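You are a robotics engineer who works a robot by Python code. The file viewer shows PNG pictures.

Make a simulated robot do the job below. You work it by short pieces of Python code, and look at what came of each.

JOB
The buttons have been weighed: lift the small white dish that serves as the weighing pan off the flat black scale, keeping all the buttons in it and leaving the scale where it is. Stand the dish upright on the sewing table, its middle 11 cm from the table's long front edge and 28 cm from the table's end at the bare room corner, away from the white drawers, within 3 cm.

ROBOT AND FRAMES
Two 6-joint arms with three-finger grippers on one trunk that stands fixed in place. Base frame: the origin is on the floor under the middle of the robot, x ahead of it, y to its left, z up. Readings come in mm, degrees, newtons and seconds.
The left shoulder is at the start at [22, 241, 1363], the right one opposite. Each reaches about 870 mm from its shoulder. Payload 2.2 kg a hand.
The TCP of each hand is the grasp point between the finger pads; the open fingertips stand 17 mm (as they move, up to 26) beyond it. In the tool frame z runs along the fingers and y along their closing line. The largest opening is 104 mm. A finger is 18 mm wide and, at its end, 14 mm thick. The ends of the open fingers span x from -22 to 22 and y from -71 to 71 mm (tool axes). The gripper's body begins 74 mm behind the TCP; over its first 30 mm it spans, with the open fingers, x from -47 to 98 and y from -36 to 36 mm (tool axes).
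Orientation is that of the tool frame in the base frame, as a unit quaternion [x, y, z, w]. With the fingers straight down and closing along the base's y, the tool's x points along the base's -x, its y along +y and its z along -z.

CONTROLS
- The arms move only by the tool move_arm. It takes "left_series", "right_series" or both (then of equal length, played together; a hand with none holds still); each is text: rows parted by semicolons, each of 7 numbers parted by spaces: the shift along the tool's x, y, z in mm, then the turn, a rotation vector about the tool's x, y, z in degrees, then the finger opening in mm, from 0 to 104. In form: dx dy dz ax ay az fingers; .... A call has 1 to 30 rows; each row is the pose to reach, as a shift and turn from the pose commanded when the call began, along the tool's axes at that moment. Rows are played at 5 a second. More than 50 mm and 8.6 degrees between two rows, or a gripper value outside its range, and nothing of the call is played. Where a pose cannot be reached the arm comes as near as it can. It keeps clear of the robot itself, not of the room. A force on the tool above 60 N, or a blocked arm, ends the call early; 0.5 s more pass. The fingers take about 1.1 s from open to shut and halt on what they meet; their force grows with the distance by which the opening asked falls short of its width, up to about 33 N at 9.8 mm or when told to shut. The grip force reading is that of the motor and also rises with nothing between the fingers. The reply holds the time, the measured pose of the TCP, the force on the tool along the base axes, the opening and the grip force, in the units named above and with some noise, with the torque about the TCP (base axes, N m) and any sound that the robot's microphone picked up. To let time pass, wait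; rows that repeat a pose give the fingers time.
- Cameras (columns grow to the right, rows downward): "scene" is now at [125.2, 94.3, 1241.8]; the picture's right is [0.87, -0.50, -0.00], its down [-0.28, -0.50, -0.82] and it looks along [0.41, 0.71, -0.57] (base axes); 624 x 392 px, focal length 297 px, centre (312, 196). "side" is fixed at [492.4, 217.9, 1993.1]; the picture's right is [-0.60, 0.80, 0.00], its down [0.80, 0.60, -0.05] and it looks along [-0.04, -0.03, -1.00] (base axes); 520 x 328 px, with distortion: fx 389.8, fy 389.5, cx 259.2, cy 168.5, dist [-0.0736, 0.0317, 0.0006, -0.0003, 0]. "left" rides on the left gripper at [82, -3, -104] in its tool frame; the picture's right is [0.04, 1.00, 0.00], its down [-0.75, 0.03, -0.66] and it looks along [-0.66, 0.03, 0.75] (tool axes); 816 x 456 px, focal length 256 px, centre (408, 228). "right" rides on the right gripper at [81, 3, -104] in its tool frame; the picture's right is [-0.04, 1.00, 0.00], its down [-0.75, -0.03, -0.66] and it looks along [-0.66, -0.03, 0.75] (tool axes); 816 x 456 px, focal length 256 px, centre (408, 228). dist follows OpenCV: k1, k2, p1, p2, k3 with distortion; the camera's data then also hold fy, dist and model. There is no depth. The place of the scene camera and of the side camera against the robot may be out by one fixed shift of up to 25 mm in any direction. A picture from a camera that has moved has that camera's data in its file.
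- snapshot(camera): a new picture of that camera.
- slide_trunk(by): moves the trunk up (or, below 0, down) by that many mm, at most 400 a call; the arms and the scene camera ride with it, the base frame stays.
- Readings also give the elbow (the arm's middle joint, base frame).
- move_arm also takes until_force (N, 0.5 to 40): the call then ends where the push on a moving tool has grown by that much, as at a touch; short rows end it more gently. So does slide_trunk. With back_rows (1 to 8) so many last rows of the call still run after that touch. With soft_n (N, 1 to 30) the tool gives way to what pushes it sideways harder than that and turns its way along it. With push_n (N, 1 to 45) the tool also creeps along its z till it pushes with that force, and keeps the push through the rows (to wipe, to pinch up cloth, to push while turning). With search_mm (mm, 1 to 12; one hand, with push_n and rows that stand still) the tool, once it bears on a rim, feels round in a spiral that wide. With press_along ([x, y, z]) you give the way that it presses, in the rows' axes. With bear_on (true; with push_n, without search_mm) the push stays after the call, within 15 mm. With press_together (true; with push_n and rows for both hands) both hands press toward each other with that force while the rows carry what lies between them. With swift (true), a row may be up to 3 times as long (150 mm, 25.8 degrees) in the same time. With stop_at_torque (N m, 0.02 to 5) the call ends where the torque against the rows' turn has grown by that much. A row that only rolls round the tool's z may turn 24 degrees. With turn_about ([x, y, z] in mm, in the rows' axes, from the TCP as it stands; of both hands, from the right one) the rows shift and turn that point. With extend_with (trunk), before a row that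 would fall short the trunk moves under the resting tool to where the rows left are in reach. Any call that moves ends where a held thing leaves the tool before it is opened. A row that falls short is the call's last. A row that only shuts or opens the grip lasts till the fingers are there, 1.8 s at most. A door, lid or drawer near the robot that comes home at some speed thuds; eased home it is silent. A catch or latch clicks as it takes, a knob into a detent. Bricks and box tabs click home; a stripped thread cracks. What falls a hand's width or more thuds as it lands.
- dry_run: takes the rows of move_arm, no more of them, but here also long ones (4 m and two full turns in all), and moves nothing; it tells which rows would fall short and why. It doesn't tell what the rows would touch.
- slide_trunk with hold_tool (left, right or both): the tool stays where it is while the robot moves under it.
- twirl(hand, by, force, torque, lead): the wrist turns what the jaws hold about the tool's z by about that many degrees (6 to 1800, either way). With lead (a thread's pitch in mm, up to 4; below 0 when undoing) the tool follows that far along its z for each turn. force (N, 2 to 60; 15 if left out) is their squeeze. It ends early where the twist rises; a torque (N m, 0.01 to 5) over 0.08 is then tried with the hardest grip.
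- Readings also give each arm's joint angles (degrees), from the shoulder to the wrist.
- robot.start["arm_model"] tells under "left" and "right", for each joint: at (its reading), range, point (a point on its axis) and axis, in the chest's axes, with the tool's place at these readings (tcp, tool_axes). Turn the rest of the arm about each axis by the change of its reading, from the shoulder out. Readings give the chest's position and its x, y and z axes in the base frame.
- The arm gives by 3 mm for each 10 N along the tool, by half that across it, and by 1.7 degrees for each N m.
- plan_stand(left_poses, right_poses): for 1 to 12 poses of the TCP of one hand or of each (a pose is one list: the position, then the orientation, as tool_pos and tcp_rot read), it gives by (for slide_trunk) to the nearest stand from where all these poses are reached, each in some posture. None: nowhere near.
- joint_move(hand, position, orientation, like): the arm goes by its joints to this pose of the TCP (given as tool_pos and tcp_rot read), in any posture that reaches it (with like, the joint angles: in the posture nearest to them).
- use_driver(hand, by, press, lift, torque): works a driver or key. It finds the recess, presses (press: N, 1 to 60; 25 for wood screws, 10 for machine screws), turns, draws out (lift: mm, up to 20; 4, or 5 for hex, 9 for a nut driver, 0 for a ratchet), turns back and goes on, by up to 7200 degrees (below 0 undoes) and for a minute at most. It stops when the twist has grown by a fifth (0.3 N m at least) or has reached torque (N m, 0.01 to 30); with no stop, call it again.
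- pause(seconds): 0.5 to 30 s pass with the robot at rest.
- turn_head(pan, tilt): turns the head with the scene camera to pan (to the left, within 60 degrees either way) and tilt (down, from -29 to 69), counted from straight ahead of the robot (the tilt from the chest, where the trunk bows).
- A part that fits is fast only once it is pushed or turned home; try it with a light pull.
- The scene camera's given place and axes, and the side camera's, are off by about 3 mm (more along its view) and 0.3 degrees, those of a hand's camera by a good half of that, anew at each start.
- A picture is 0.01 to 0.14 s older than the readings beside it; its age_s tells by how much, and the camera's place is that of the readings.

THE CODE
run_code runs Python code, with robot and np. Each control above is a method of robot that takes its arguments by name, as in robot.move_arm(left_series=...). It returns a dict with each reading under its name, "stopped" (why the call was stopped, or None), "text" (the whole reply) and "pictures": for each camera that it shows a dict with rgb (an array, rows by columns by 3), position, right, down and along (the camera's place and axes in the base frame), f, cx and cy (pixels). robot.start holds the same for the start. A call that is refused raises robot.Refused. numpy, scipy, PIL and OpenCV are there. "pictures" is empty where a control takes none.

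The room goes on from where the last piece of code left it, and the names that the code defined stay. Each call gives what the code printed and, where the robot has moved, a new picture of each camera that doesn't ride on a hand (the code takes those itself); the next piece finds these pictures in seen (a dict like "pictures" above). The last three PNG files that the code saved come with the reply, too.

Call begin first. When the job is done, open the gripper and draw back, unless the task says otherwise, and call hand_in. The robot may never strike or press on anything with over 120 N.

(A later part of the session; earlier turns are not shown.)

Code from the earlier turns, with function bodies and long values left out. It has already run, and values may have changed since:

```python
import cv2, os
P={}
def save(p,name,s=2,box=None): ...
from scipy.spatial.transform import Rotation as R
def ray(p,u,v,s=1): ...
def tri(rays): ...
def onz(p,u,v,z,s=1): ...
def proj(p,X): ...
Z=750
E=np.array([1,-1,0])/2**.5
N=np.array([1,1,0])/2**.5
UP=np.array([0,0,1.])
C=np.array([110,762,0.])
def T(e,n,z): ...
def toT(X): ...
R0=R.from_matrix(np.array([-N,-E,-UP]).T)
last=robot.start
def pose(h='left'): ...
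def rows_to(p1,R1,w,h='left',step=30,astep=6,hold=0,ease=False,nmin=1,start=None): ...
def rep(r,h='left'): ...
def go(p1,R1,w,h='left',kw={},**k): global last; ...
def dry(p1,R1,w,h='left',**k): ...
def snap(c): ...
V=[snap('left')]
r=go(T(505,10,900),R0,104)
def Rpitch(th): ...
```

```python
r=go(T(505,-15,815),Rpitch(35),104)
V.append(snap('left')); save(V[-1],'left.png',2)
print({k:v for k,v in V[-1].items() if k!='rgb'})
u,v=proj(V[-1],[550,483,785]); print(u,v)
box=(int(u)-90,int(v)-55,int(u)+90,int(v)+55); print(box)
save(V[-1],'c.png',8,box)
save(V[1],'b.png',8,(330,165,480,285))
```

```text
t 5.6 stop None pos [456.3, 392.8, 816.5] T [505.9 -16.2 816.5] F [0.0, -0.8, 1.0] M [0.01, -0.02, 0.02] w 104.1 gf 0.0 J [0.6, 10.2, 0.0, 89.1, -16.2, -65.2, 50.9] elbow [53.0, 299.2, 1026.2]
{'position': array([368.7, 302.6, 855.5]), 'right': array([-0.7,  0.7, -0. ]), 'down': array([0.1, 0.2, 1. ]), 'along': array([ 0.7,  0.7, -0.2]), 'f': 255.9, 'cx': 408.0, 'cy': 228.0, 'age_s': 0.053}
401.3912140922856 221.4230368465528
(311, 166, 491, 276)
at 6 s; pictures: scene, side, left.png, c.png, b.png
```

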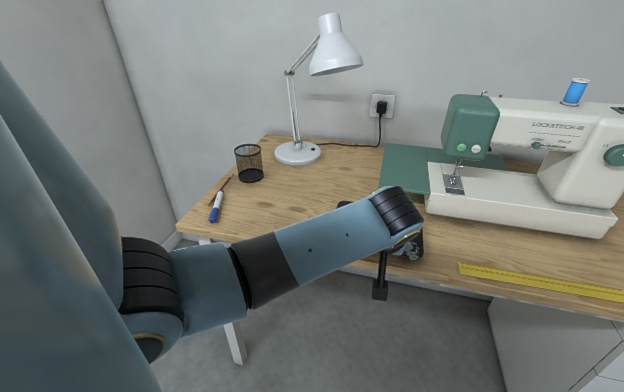

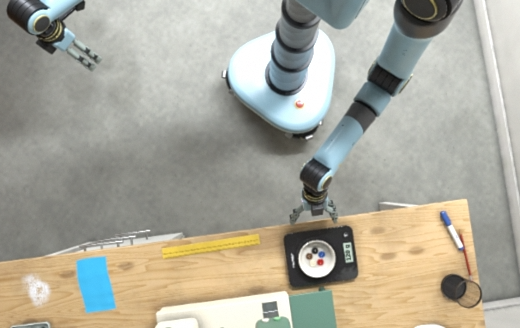

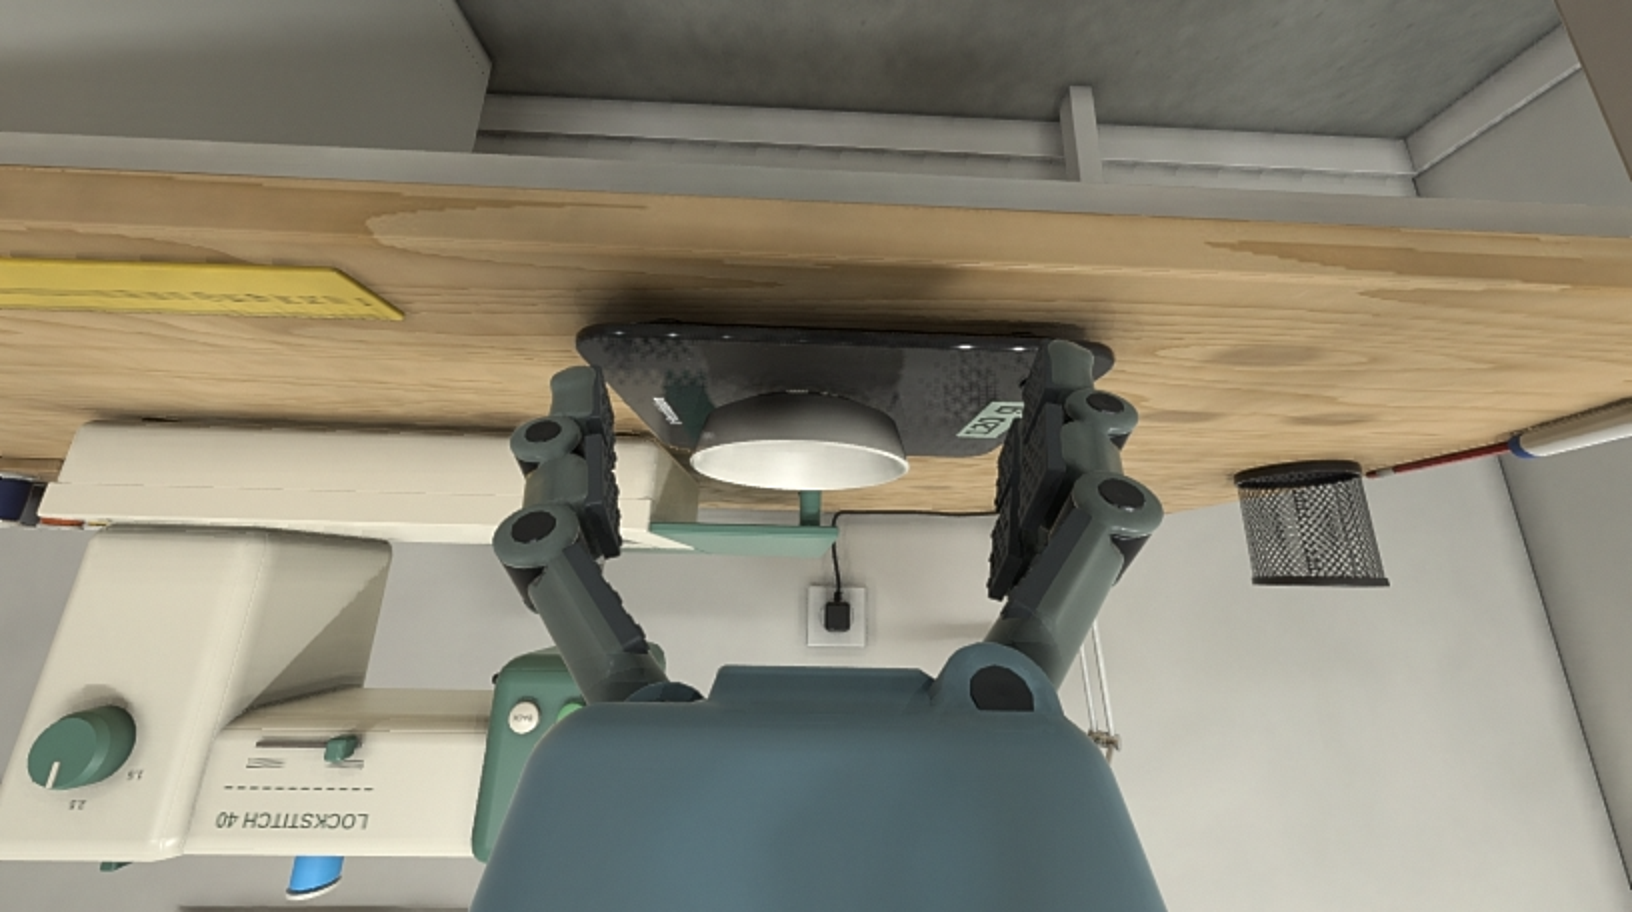

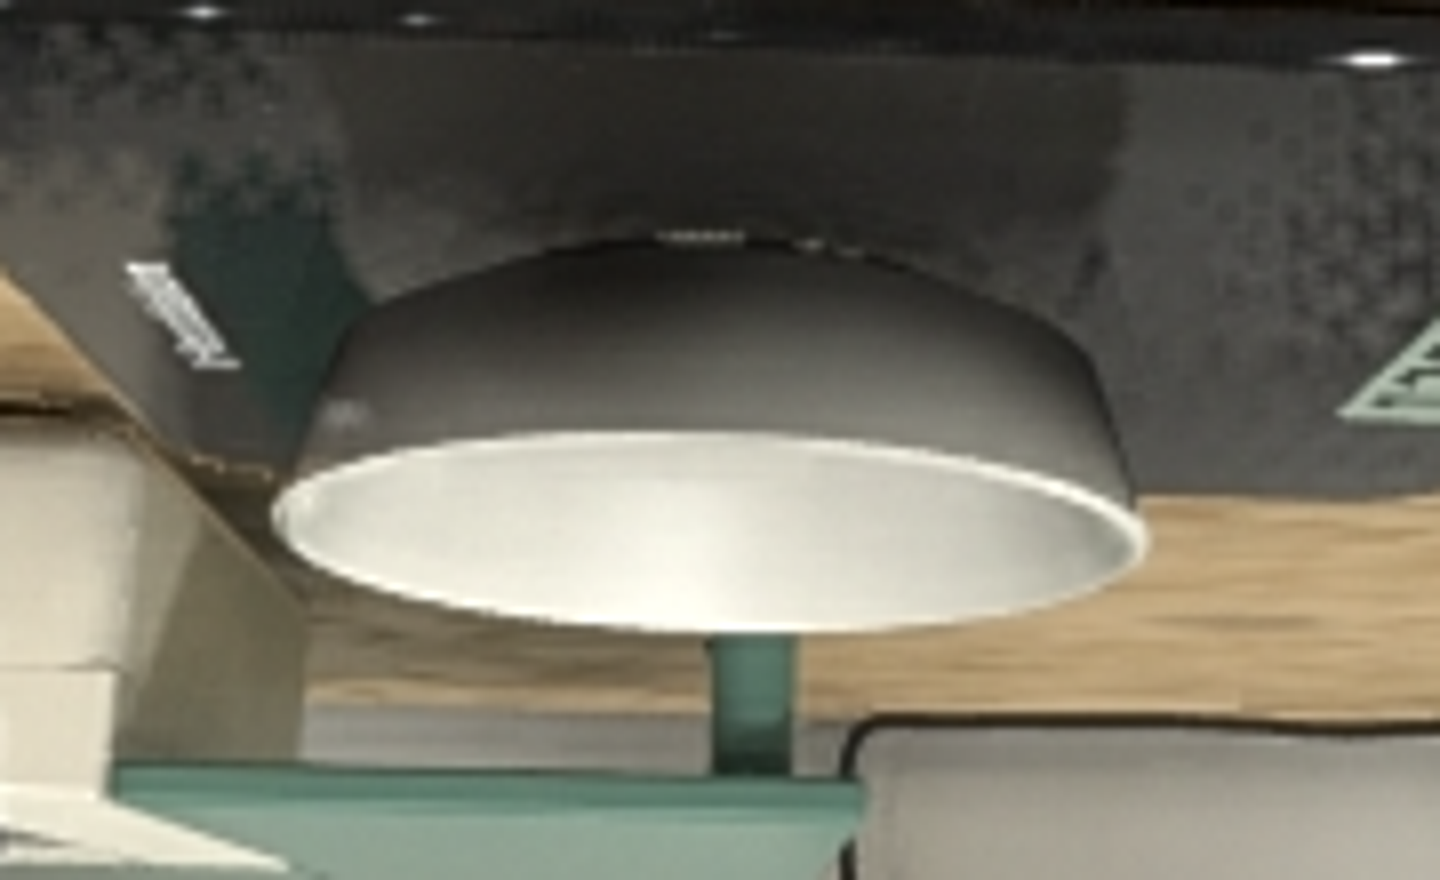

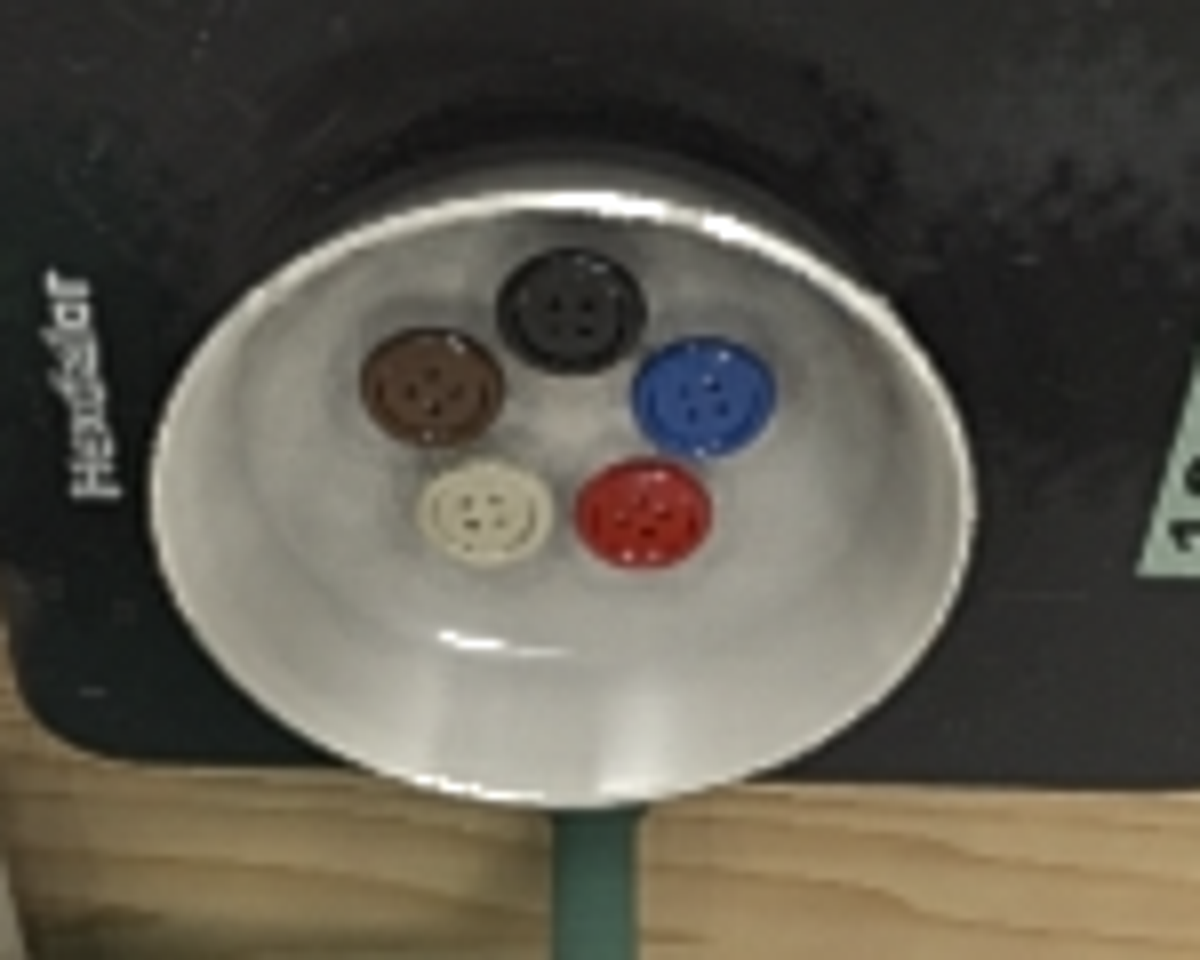

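```python
from scipy.optimize import least_squares
def circ(c,r,n=720):
    a=np.linspace(0,2*np.pi,n); return np.array(c)+r*np.c_[np.cos(a),np.sin(a),0*a]
def projs(p,Xs): return np.array([proj(p,X) for X in Xs])
def cp(box,s,pts): return np.array(pts)/s+np.array(box[:2])
obs=[(V[1],cp((330,165),8,[(150,490),(975,510),(560,190),(580,808),(262,287),(880,302),(255,695),(860,712)])),
     (V[2],cp((311,166),8,[(272,515),(1150,540),(700,430),(720,632),(450,445),(1000,468),(450,605),(1000,610)])),
     (P['left'],cp((365,135),8,[(318,695),(787,680),(560,508),(550,870)]))]
def res(x,obs):
    out=[]
    for p,pts in obs:
        cc=projs(p,circ(x[:3],x[3],180)).astype(np.float32).reshape(-1,1,2)
        out+= [cv2.pointPolygonTest(cc,(float(q[0]),float(q[1])),True) for q in pts]
    return np.array(out)
f=least_squares(res,[550,483,800,56],args=(obs,),diff_step=1e-3,x_scale=1)
print(f.x,toT(f.x[:3]),f.fun)
D=f.x.copy()
# wall outline in the plane n=const through the middle
def onn(p,u,v,n,s=1):
    o,d=ray(p,u,v,s); return o+d*(n-toT(o)[1])/(d@N)
nc=toT(D[:3])[1]
for q in cp((311,166),8,[(272,515),(290,470),(315,410),(350,330),(375,302),(1150,540),(1135,495),(1115,420),(1090,355),(1055,322)]):
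    print(q,toT(onn(V[2],*q,nc-3))-toT(D[:3]))
# features
def t2(*a): 
    X,e=tri([ray(p,*q,2) for p,q in a]); return toT(X),e
print('T',t2((V[0],(802,282)),(V[1],(1001,358)),(P['left'],(918,328))))
print('disp a',t2((V[0],(786,382)),(V[1],(945,474)),(V[2],(957,436))))
print('red',t2((V[0],(685,368)),(V[1],(821,459)),(P['left'],(885,432))))
print('blue',t2((V[0],(691,342)),(V[1],(836,429)),(P['left'],(877,414))))
print('brown',t2((V[0],(640,341)),(V[1],(768,427)),(P['left'],(847,436))))
print('knot1',t2((V[0],(945,279)),(V[1],(1176,352)),(V[2],(1262,356)),(P['left'],(1027,236))))
print('rulerA',t2((V[0],(425,250)),(V[1],(492,310)),(V[2],(404,319)),(P['left'],(714,463))))
print('rulerB',t2((V[0],(404,200)),(V[1],(465,246)),(V[2],(335,268)),(P['left'],(696,449))))
save(V[0],'a.png',8,(620,80,720,180))
```

```text
[548.9 480.7 799.9  54.7] [509.3 111.5 799.9] [ 0.1  0.1  0.1 -0.1  0.5 -0.2  0.5  0.5  0.3  0.2 -0.5 -0.5 -0.1  0.1
 -0.4  0.4 -1.2 -0.5 -0.1 -1.3]
[345.  230.4] [55.1 -3.  -2.3]
[347.2 224.8] [53.3 -3.  -8.1]
[350.4 217.2] [ 50.8  -3.  -16.1]
[354.8 207.2] [ 47.2  -3.  -26.8]
[357.9 203.8] [ 44.3  -3.  -30.7]
[454.8 233.5] [-55.1  -3.   -2.5]
[452.9 227.9] [-53.3  -3.   -8.3]
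[450.4 218.5] [-50.9  -3.  -18.1]
[447.2 210.4] [-47.8  -3.  -26.7]
[442.9 206.2] [-43.3  -3.  -31. ]
T (array([407.4,  60.1, 770.4]), [2.0, 0.3, 1.7])
disp a (array([418. , 145.3, 768.7]), [0.8, 1.2, 0.5])
red (array([497.5, 129.5, 774.8]), [2.4, 0.4, 2.1])
blue (array([490.1, 107.3, 773.8]), [2.3, 0.3, 2.2])
brown (array([528.7, 107.4, 774.4]), [2.6, 0.7, 2.2])
knot1 (array([300.9,  64.2, 749.9]), [0.9, 0.9, 2.0, 1.5])
rulerA (array([671.2,  50.4, 755.8]), [3.1, 1.4, 0.3, 4.1])
rulerB (array([673.2,  21.2, 752.4]), [1.1, 1.2, 0.4, 0.6])
at 6 s; pictures: a.png
```

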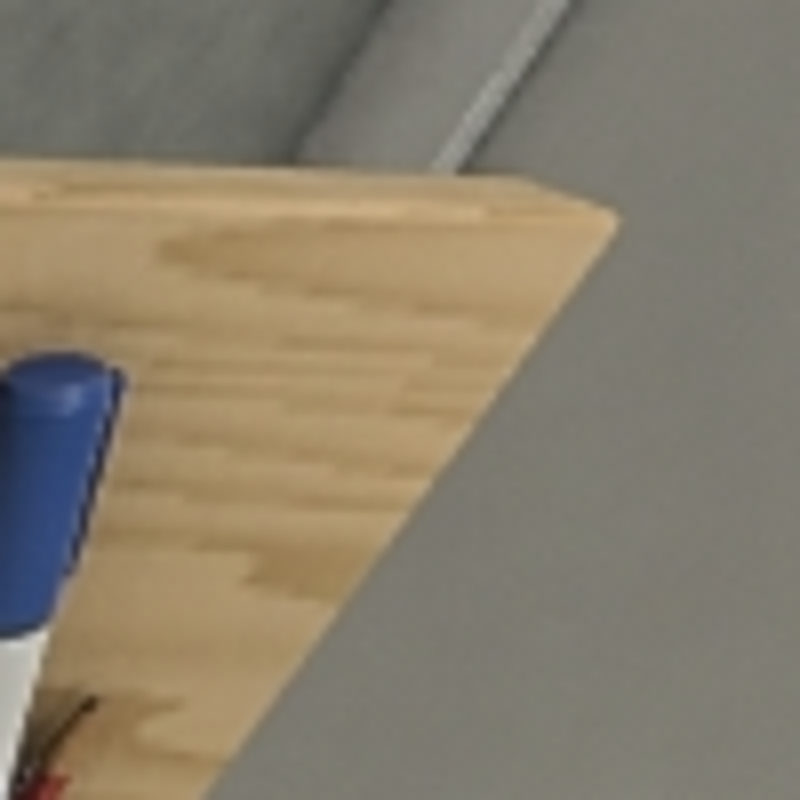

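```python
r=go(T(490,0,900),R0,104)
def Rg(a): return R.from_rotvec(-N*a,degrees=True)*R0
M=Rg(17).as_matrix(); print('tool z in e,n,up',M[:,2]@E*100,M[:,2]@N*100,M[2,2]*100,' tool y',M[:,1]@E*100,M[2,1]*100)
```

```text
t 7.2 stop None pos [453.5, 416.7, 898.4] T [487.1  -1.3 898.4] F [0.2, 0.0, 0.2] M [0.03, 0.01, -0.02] w 104.1 gf 0.0 J [16.8, 26.0, 0.0, 84.6, 25.8, -101.1, 42.9] elbow [139.0, 391.5, 1072.1]
tool z in e,n,up 29.237170472273675 8.115246019323256e-16 -95.63047559630357  tool y -95.63047559630355 -29.237170472273675
at 7 s; pictures: scene, side
```

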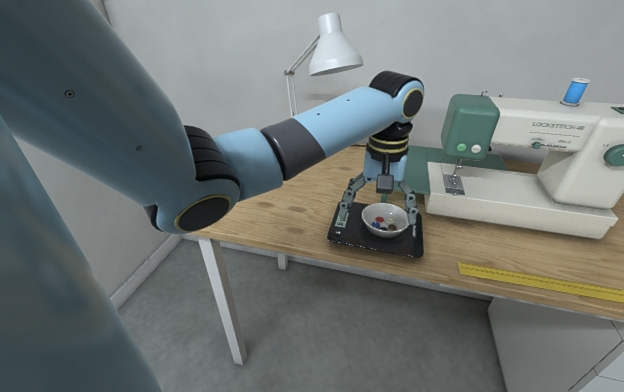

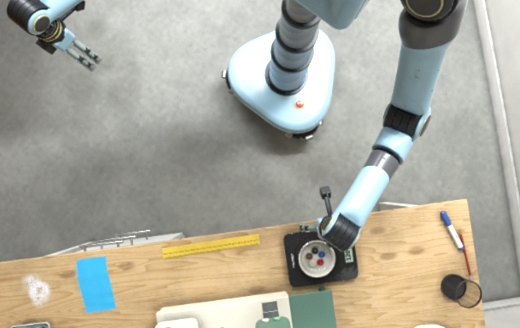

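```python
RG=Rg(17)
r=go(T(430,80,885),RG,5,hold=4)
a5=snap('left'); s5=snap('scene'); pose5=pose()
r=go(T(430,80,885),RG,26,hold=3)
a26=snap('left'); s26=snap('scene'); pose26=pose()
save(a5,'a.png',5,(300,130,520,330)); save(a26,'b.png',5,(300,130,520,330))
u,v=proj(s26,pose26[0]); print(u,v)
im=np.hstack([s5['rgb'][int(v)-60:int(v)+40,int(u)-45:int(u)+45],s26['rgb'][int(v)-60:int(v)+40,int(u)-45:int(u)+45]])
save({'rgb':im},'c.png',8)
```

```text
t 8.8 stop None pos [475.2, 515.7, 884.1] T [432.4  84.1 884.1] F [0.3, -0.4, 0.2] M [-0.01, 0.0, 0.0] w 4.7 gf 0.1 J [17.9, 39.5, 0.0, 66.2, 52.0, -80.4, 28.8] elbow [130.4, 459.4, 1116.1]
t 9.7 stop None pos [468.2, 513.3, 885.6] T [429.1  77.4 885.6] F [-0.2, -0.9, -0.4] M [0.01, 0.0, 0.03] w 25.9 gf 0.1 J [16.3, 40.3, 0.0, 67.9, 53.4, -79.9, 29.0] elbow [124.5, 463.0, 1118.0]
353.25429203120956 189.8484435198109
at 10 s; pictures: scene, side, a.png, b.png, c.png
```

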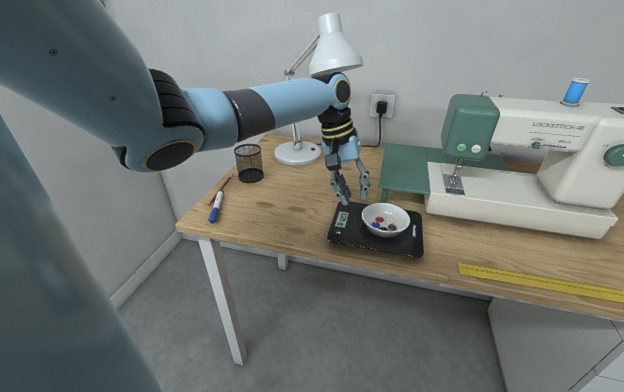

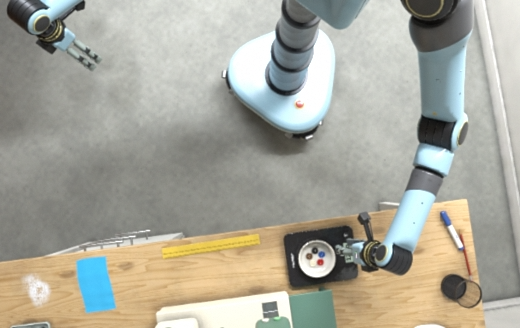

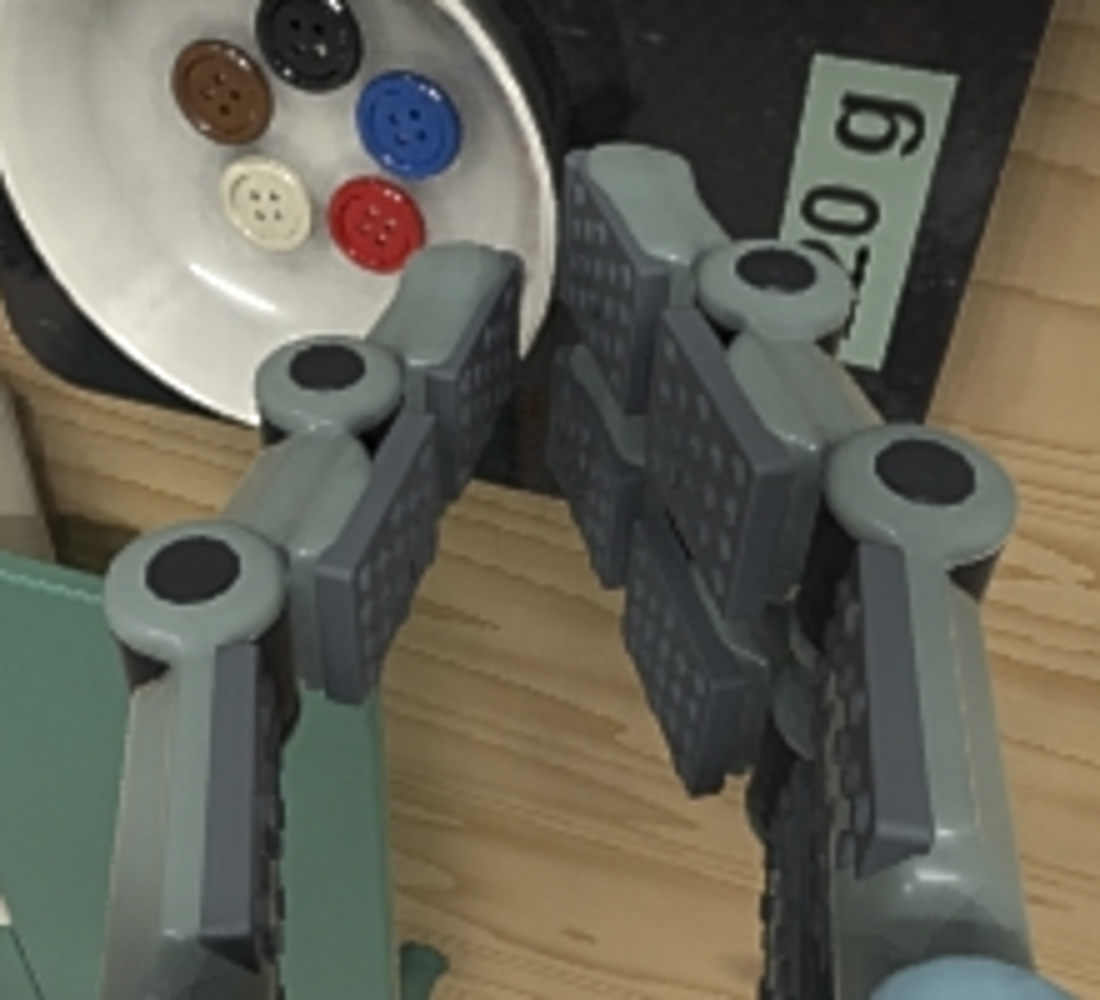

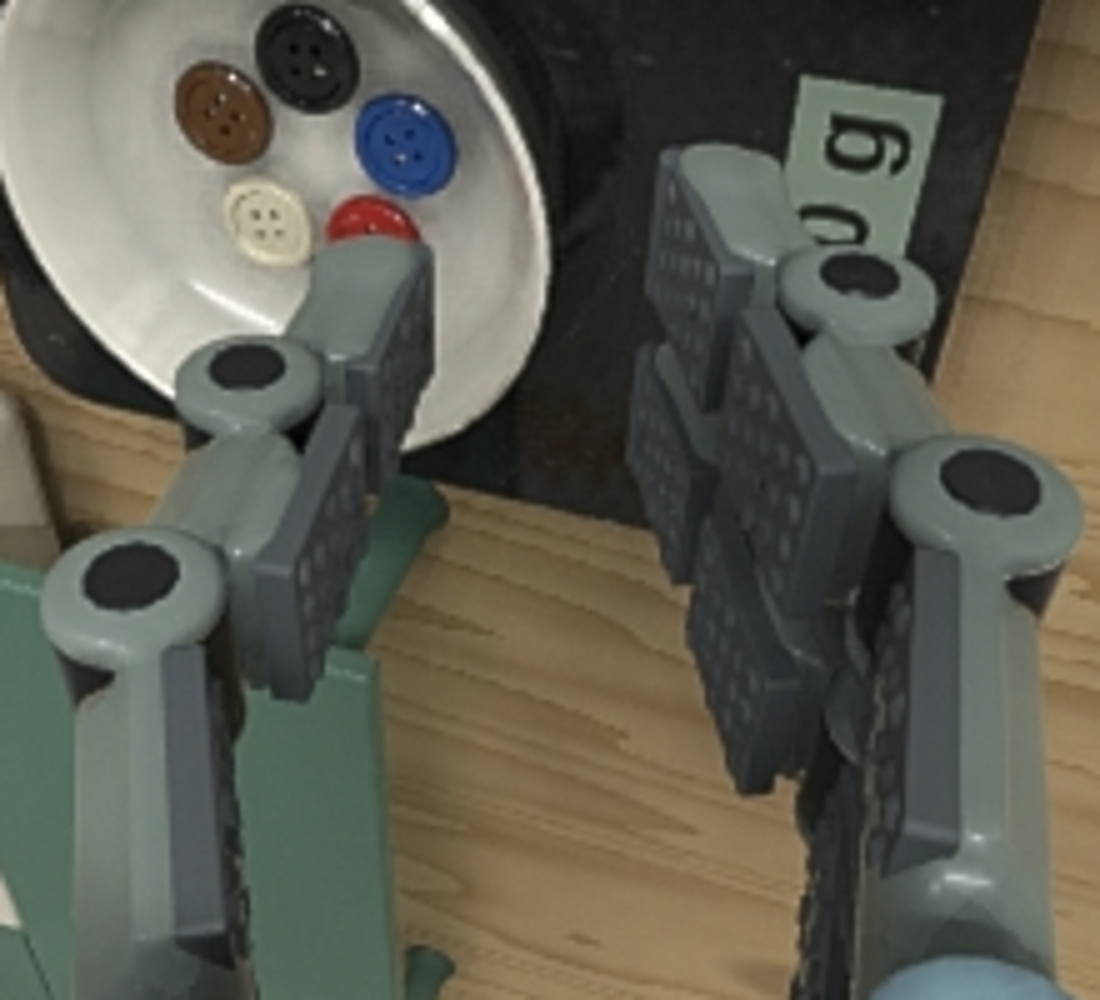

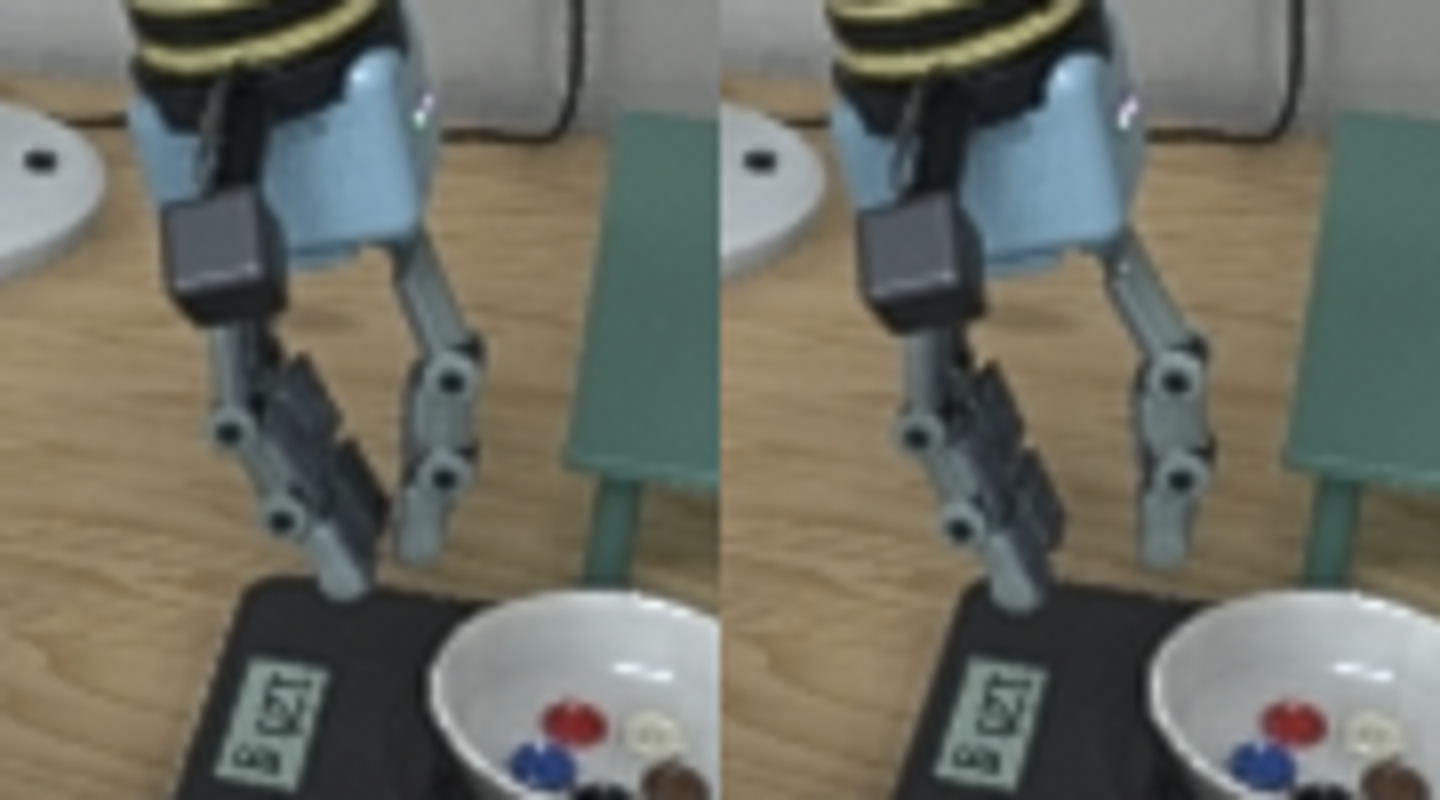

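```python
def intool(p,ps,u,v,x):
    o,d=ray(p,u,v); o=ps[1].inv().apply(o-ps[0]); d=ps[1].inv().apply(d)
    return o+d*(x-o[0])/d[0]
for nm,p,ps,pts in [('5',a5,pose5,[((520,258),9),((450,375),9),((567,160),22),((640,272),22),((328,367),10),((192,568),10),((775,268),23),((925,470),23),((553,355),-4)]),('26',a26,pose26,[((431,250),9),((370,368),9),((660,155),22),((726,275),22),((247,365),10),((131,574),10),((858,272),23),((990,481),23)])]:
    for q,x in pts: print(nm,q,intool(p,ps,*cp((300,130),5,q),x))
for q,x in [((600,368),9),((1043,342),22)]: print('open',intool(V[1],(np.array([475.6,411.3,900.1]),R0),q[0]/2,q[1]/2,x))
last=robot.move_arm(left_series='0 0 0 0 0 0 0;0 0 0 0 0 0 0;0 0 0 0 0 0 0;0 0 0 0 0 0 0'); rep(last)
a0=snap('left'); pose0=pose(); save(a0,'a.png',5,(300,130,520,330))
```

```text
5 (520, 258) [ 9.  -2.4 18.2]
5 (450, 375) [ 9.  -8.9 -3.9]
5 (567, 160) [22.   2.1 15.7]
5 (640, 272) [22.   8.2 -5.5]
5 (328, 367) [ 10.  -20.4  -4.6]
5 (192, 568) [ 10.  -27.6 -32.1]
5 (775, 268) [23.  20.1 -5.7]
5 (925, 470) [ 23.   27.2 -33.2]
5 (553, 355) [-4.   1.8 18.6]
26 (431, 250) [  9.  -12.   18.1]
26 (370, 368) [  9.  -16.3  -3.7]
26 (660, 155) [22.  11.1 16.1]
26 (726, 275) [22.  15.3 -6.2]
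26 (247, 365) [ 10.  -27.5  -5.3]
26 (131, 574) [ 10.  -31.5 -32.9]
26 (858, 272) [23.  26.6 -6.6]
26 (990, 481) [ 23.   30.7 -34. ]
open [  9.  -56.4  14.3]
open [22.  57.  12.7]
t 11.1 stop None pos [469.9, 513.8, 884.5] T [430.   79.  884.5] F [0.1, -0.5, -0.8] M [-0.04, 0.03, -0.01] w 0.0 gf 26.1 J [16.4, 40.3, 0.0, 67.9, 53.4, -80.0, 29.0] elbow [124.5, 463.0, 1118.0]
at 11 s; pictures: scene, side, a.png
```

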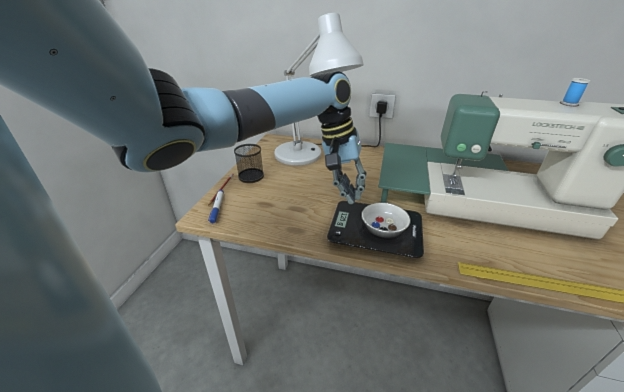

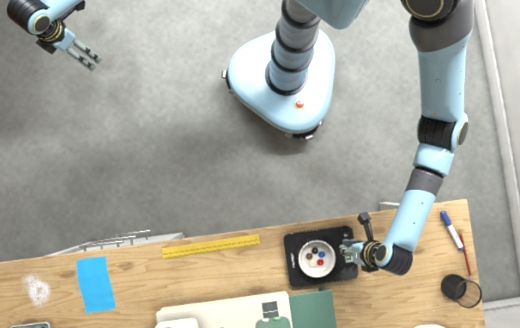

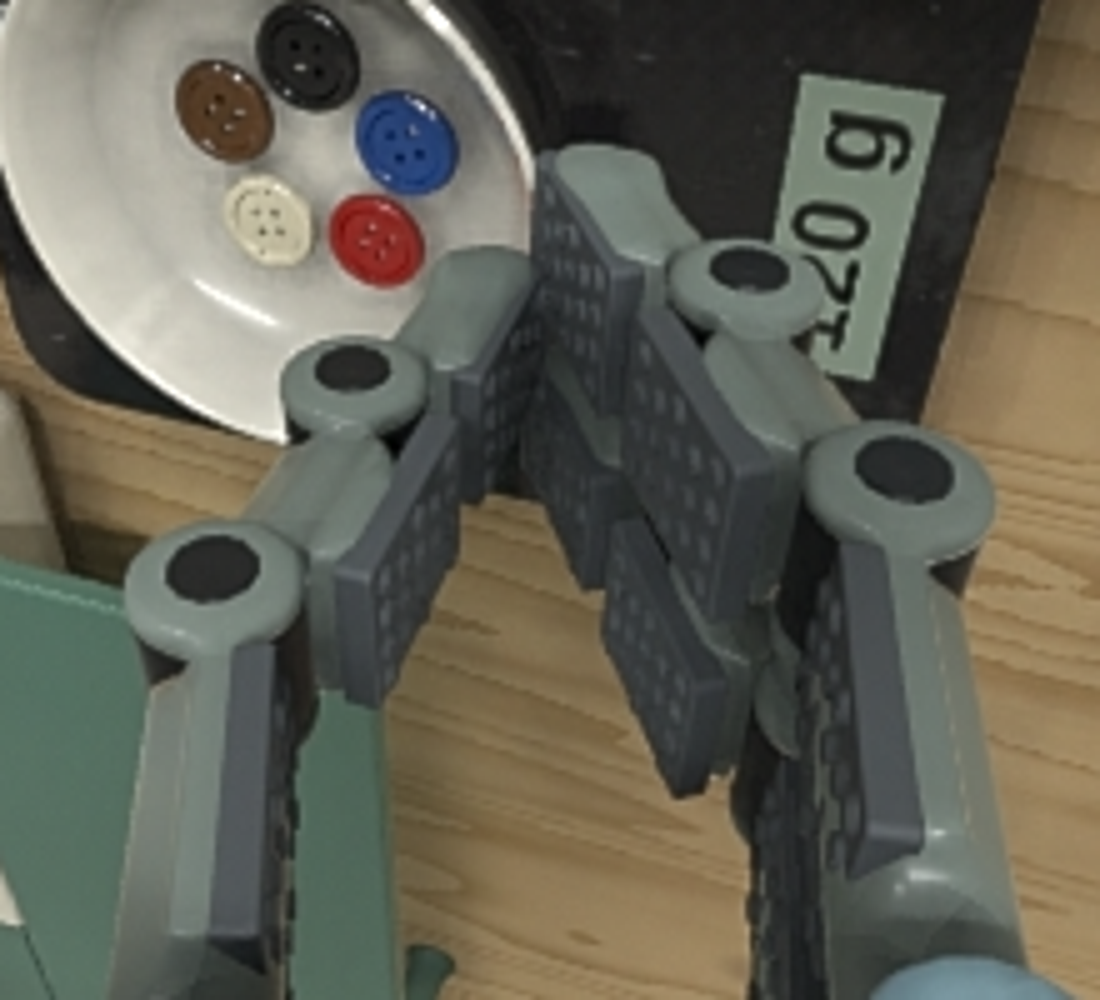

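```python
for nm,p,pts in [('V0',V[0],[(1395,214),(1240,211),(1290,358),(1200,482),(1090,634)]),('V1',V[1],[(1620,265),(1000,237),(300,203),(1187,740),(1430,562)]),('V2',V[2],[(1400,290),(800,262),(200,228)]),('P',P['left'],[(1529,429),(1529,20)])]:
    for q in pts: print(nm,q,toT(onz(p,*q,750,2)))
ob=[(V[1],cp((330,165),8,[(235,400),(885,440),(550,657)])),(a0,cp((300,130),5,[(88,60),(235,305)]))]
f=least_squares(lambda x:res([D[0],D[1],x[0],x[1]],ob),[780,44],diff_step=1e-3); print('inner kink',f.x,f.fun)
RG=Rg(30); zt=RG.as_matrix()[:,2]
wall=np.cos(np.radians(17))*UP-np.sin(np.radians(17))*E
G=np.array([D[0],D[1],787])-49.5*E
TCPg=G-19*zt; print('grasp',toT(TCPg))
place=TCPg+(T(280,110,0)-np.array([D[0],D[1],0]))-17*UP
print(robot.plan_stand(left_poses=[list(TCPg)+list(RG.as_quat()),list(place)+list(RG.as_quat())])['text'])
dry(TCPg,RG,22); dry(place,RG,22)
r=go(TCPg+40*wall,RG,22,step=15,astep=4,hold=3)
h1=snap('left'); ph1=pose(); save(h1,'left.png',2)
save(snap('scene'),'c.png',8,(310,150,440,265))
```

```text
V0 (1395, 214) [ -0.6   8.2 750. ]
V0 (1240, 211) [107.4  10.  750. ]
V0 (1290, 358) [ -0.5 120.6 750. ]
V0 (1200, 482) [ -0.8 263.4 750. ]
V0 (1090, 634) [ -1.8 555.1 750. ]
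V1 (1620, 265) [106.1   7.1 750. ]
V1 (1000, 237) [417.5   6.3 750. ]
V1 (300, 203) [741.6   4.3 750. ]
V1 (1187, 740) [  7.  610.2 750. ]
V1 (1430, 562) [  2. 242. 750.]
V2 (1400, 290) [299.1  12.9 750. ]
V2 (800, 262) [511.   10.6 750. ]
V2 (200, 228) [702.8   5.3 750. ]
P (1529, 429) [  3.6 607.5 750. ]
P (1529, 20) [  0.5 158.7 750. ]
inner kink [776.5  46.3] [-0.5  0.8  0.1 -0.5  0.3]
grasp [450.3 111.5 803.5]
by: -200.0
every row is in reach
left hand would fall short: row 7, 8 (row 7: the arm is stretched; short by 20.0 mm and 1.0 degrees; the last pose is in reach with the trunk moved by -200.0 mm; with extend_with the robot looks for a place from which the rows are in reach)
t 12.6 stop None pos [499.9, 532.2, 843.9] T [438.2 113.2 843.9] F [1.1, -0.2, -0.9] M [0.01, -0.02, 0.02] w 22.2 gf 0.0 J [25.3, 37.7, 0.0, 42.7, 65.8, -69.0, 8.0] elbow [162.3, 453.8, 1128.3]
at 13 s; pictures: scene, side, left.png, c.png
```

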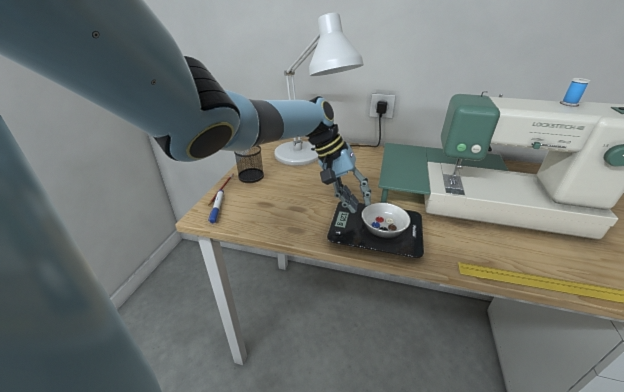

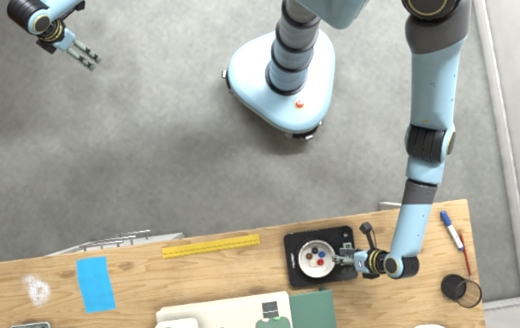

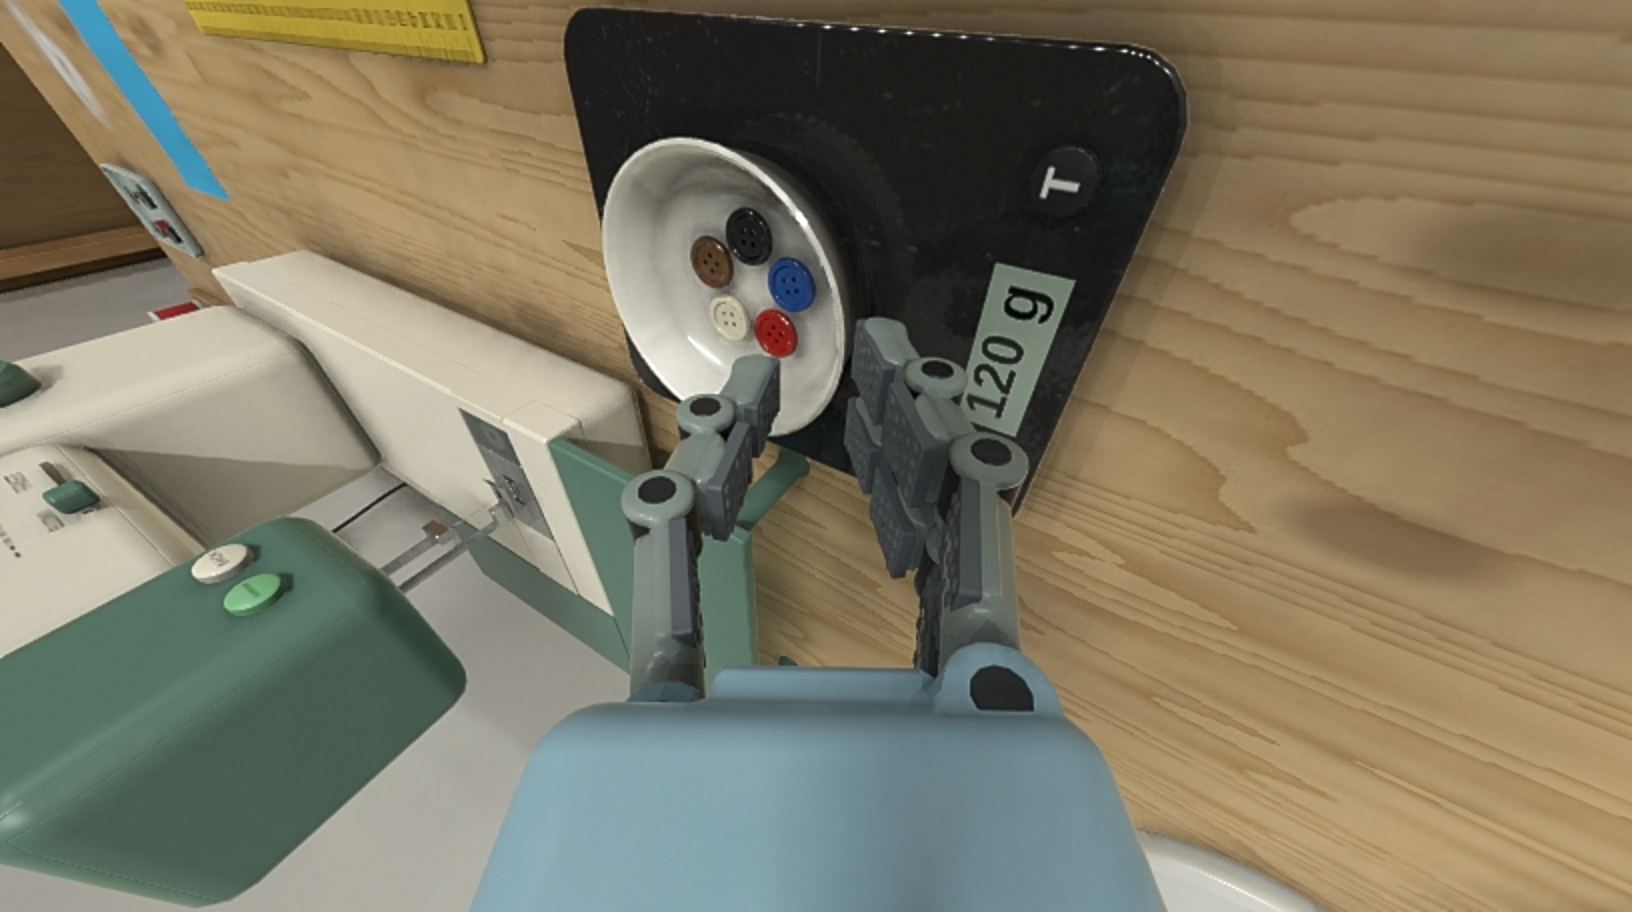

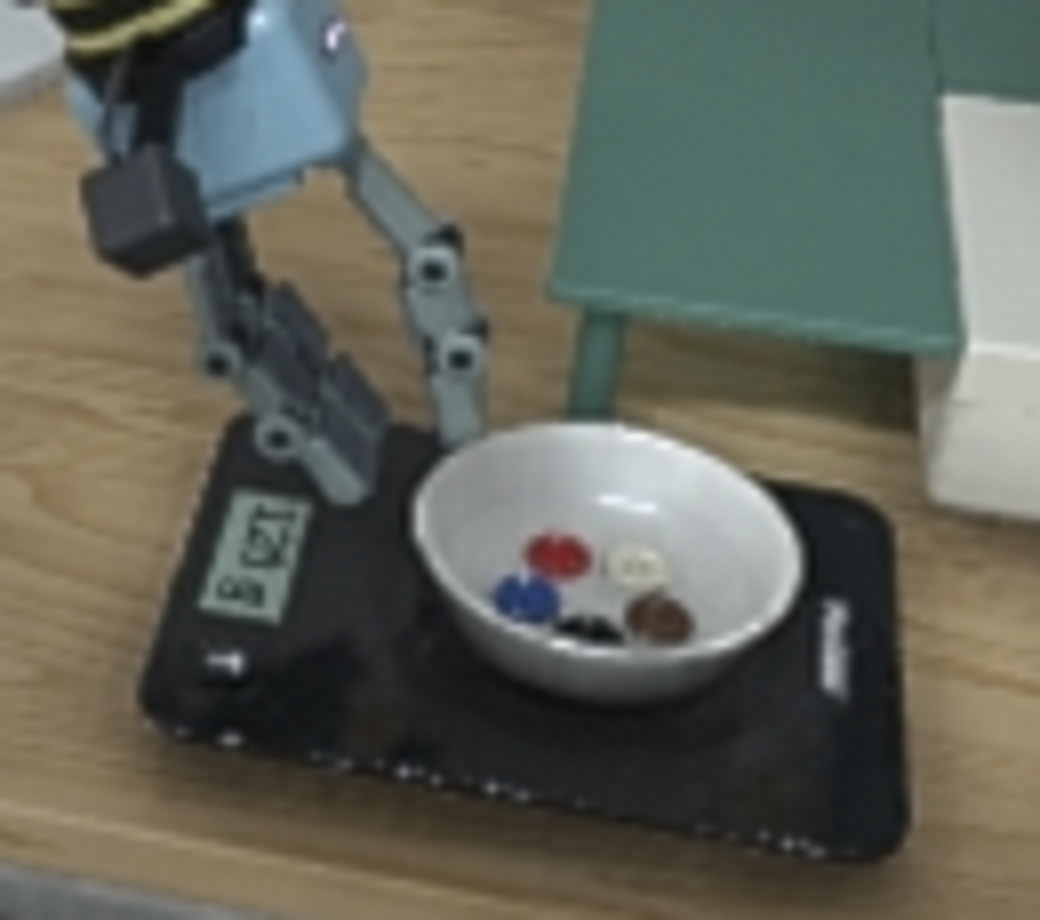

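```python
save(snap('right'),'right.png',1.5)
r=go(TCPg+75*wall,RG,22,step=15,astep=4,hold=1)
last=robot.slide_trunk(by=-130,hold_tool='both'); rep(last); rep(last,'right'); print(last['chest position'],last['chest axes'])
TGT=T(280,117,0)
place=TCPg+(TGT-np.array([D[0],D[1],0]))-17*UP
dry(TCPg,RG,22); dry(place-10*UP,RG,22); dry(place+80*UP,RG,22)
```

```text
t 13.7 stop None pos [489.0, 536.7, 873.8] T [427.3 108.7 873.8] F [-0.1, -0.1, 0.3] M [0.01, 0.0, -0.01] w 22.2 gf 0.2 J [21.0, 41.4, 0.0, 52.1, 68.3, -72.1, 13.7] elbow [140.2, 466.5, 1133.2]
t 14.5 stop None pos [490.0, 537.1, 875.7] T [427.7 109.7 875.7] F [-1.1, -0.4, 0.2] M [-0.01, 0.05, -0.03] w 22.2 gf 0.0 J [20.3, 42.2, 0.0, 54.4, 68.7, -72.8, 15.4] elbow [135.5, 471.6, 1122.8]
t 14.5 stop None pos [485.9, -406.3, 986.4] T [1091.9 -560.3  986.4] F [-0.8, -0.1, -0.1] M [0.0, -0.03, 0.0] w 104.1 gf 0.0 J [26.9, 25.7, 0.0, 88.6, 25.3, -115.1, -0.7] elbow [185.8, -388.7, 1091.4]
[2.7, 0.3, 1353.5] [[0.9999, 0.0, -0.011], [0.0, 1.0, 0.0], [0.011, 0.0, 0.9999]]
every row is in reach
left hand would fall short: row 6, 7, 8 (row 6: the arm is stretched; short by 27.0 mm and 0.0 degrees; the last pose is in reach with the trunk moved by -200.0 mm; with extend_with the robot looks for a place from which the rows are in reach)
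every row is in reach
at 15 s; pictures: scene, side, right.png
```

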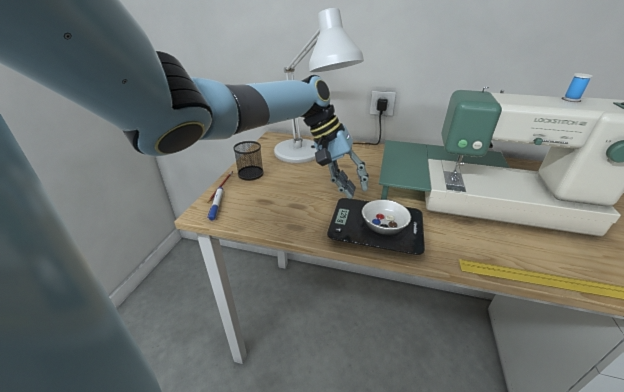

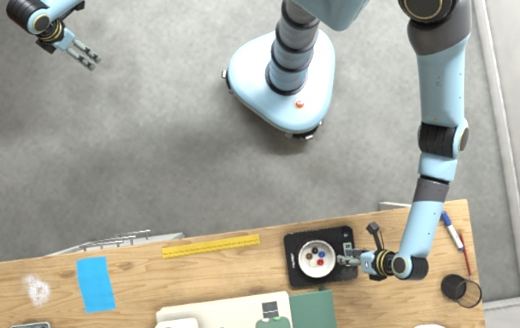

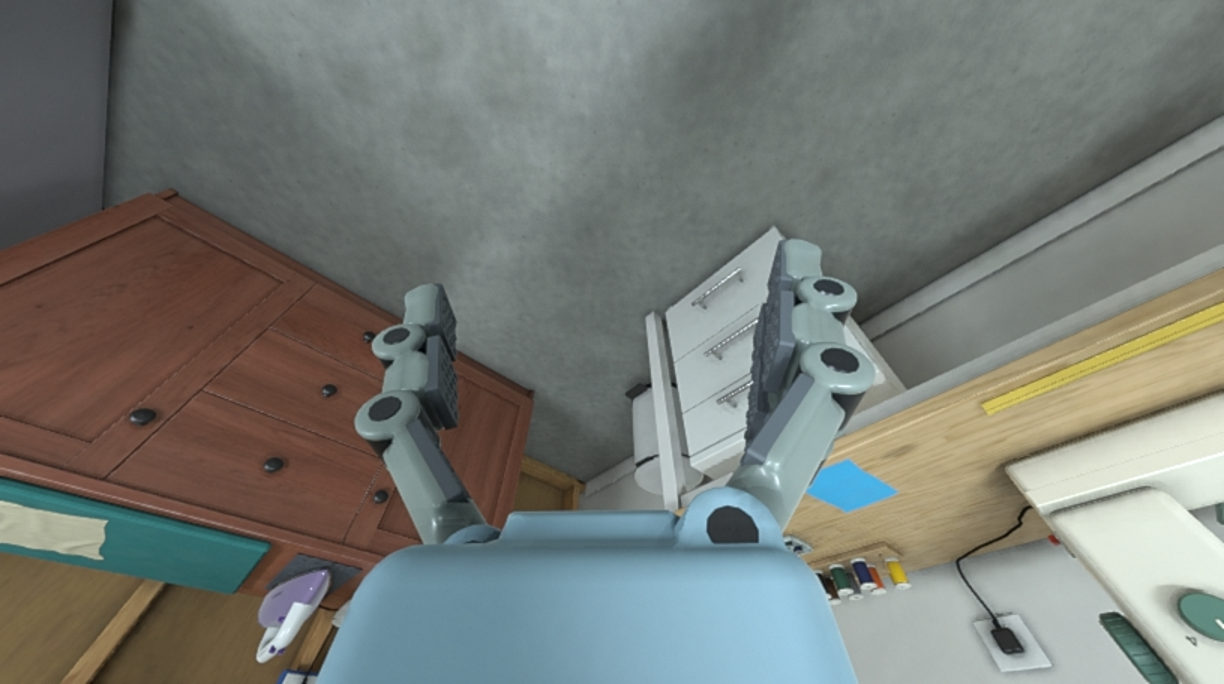

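```python
print(last['text'][:400])
last=robot.slide_trunk(by=-120,hold_tool='left'); rep(last); rep(last,'right'); print(last['chest position'],last['chest axes'])
dry(TCPg,RG,22); dry(place-10*UP,RG,22); dry(place+80*UP,RG,22)
```

```text
time_s: 14.5
left_tool_pos: [490.0, 537.1, 875.7]
left_tcp_rot: [-0.369, 0.893, -0.239, 0.097]
left_ft_force: [-1.1, -0.4, 0.2]
left_moment: [-0.01, 0.05, -0.03]
left_width: 22.2
left_finger_force: 0.0
left_joint angles: [20.3, 42.2, 0.0, 54.4, 68.7, -72.8, 15.4]
left_elbow: [135.5, 471.6, 1122.8]
right_tool_pos: [485.9, -406.3, 986.4]
right_tcp_rot: [0.0, 1.0, 0.0, 0.0]
right_ft_force: [-0.8, -0.
t 16.9 stop None pos [490.5, 537.1, 875.6] T [428.1 110.  875.6] F [-0.1, -0.5, -0.3] M [-0.03, -0.01, 0.01] w 22.2 gf 0.1 J [17.1, 54.8, 0.0, 75.1, 78.0, -79.5, 31.7] elbow [110.0, 522.0, 1048.7]
t 16.9 stop None pos [487.2, -406.1, 865.1] T [1092.7 -559.3  865.1] F [0.3, 0.6, 0.0] M [-0.01, -0.02, 0.0] w 104.1 gf 0.0 J [27.5, 26.6, 0.0, 90.9, 26.8, -115.6, 0.3] elbow [191.2, -394.1, 965.1]
[13.2, 0.3, 1231.1] [[0.999, 0.0, -0.0453], [0.0, 1.0, -0.0001], [0.0453, 0.0001, 0.999]]
every row is in reach
every row is in reach
every row is in reach
at 17 s; pictures: scene, side
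```

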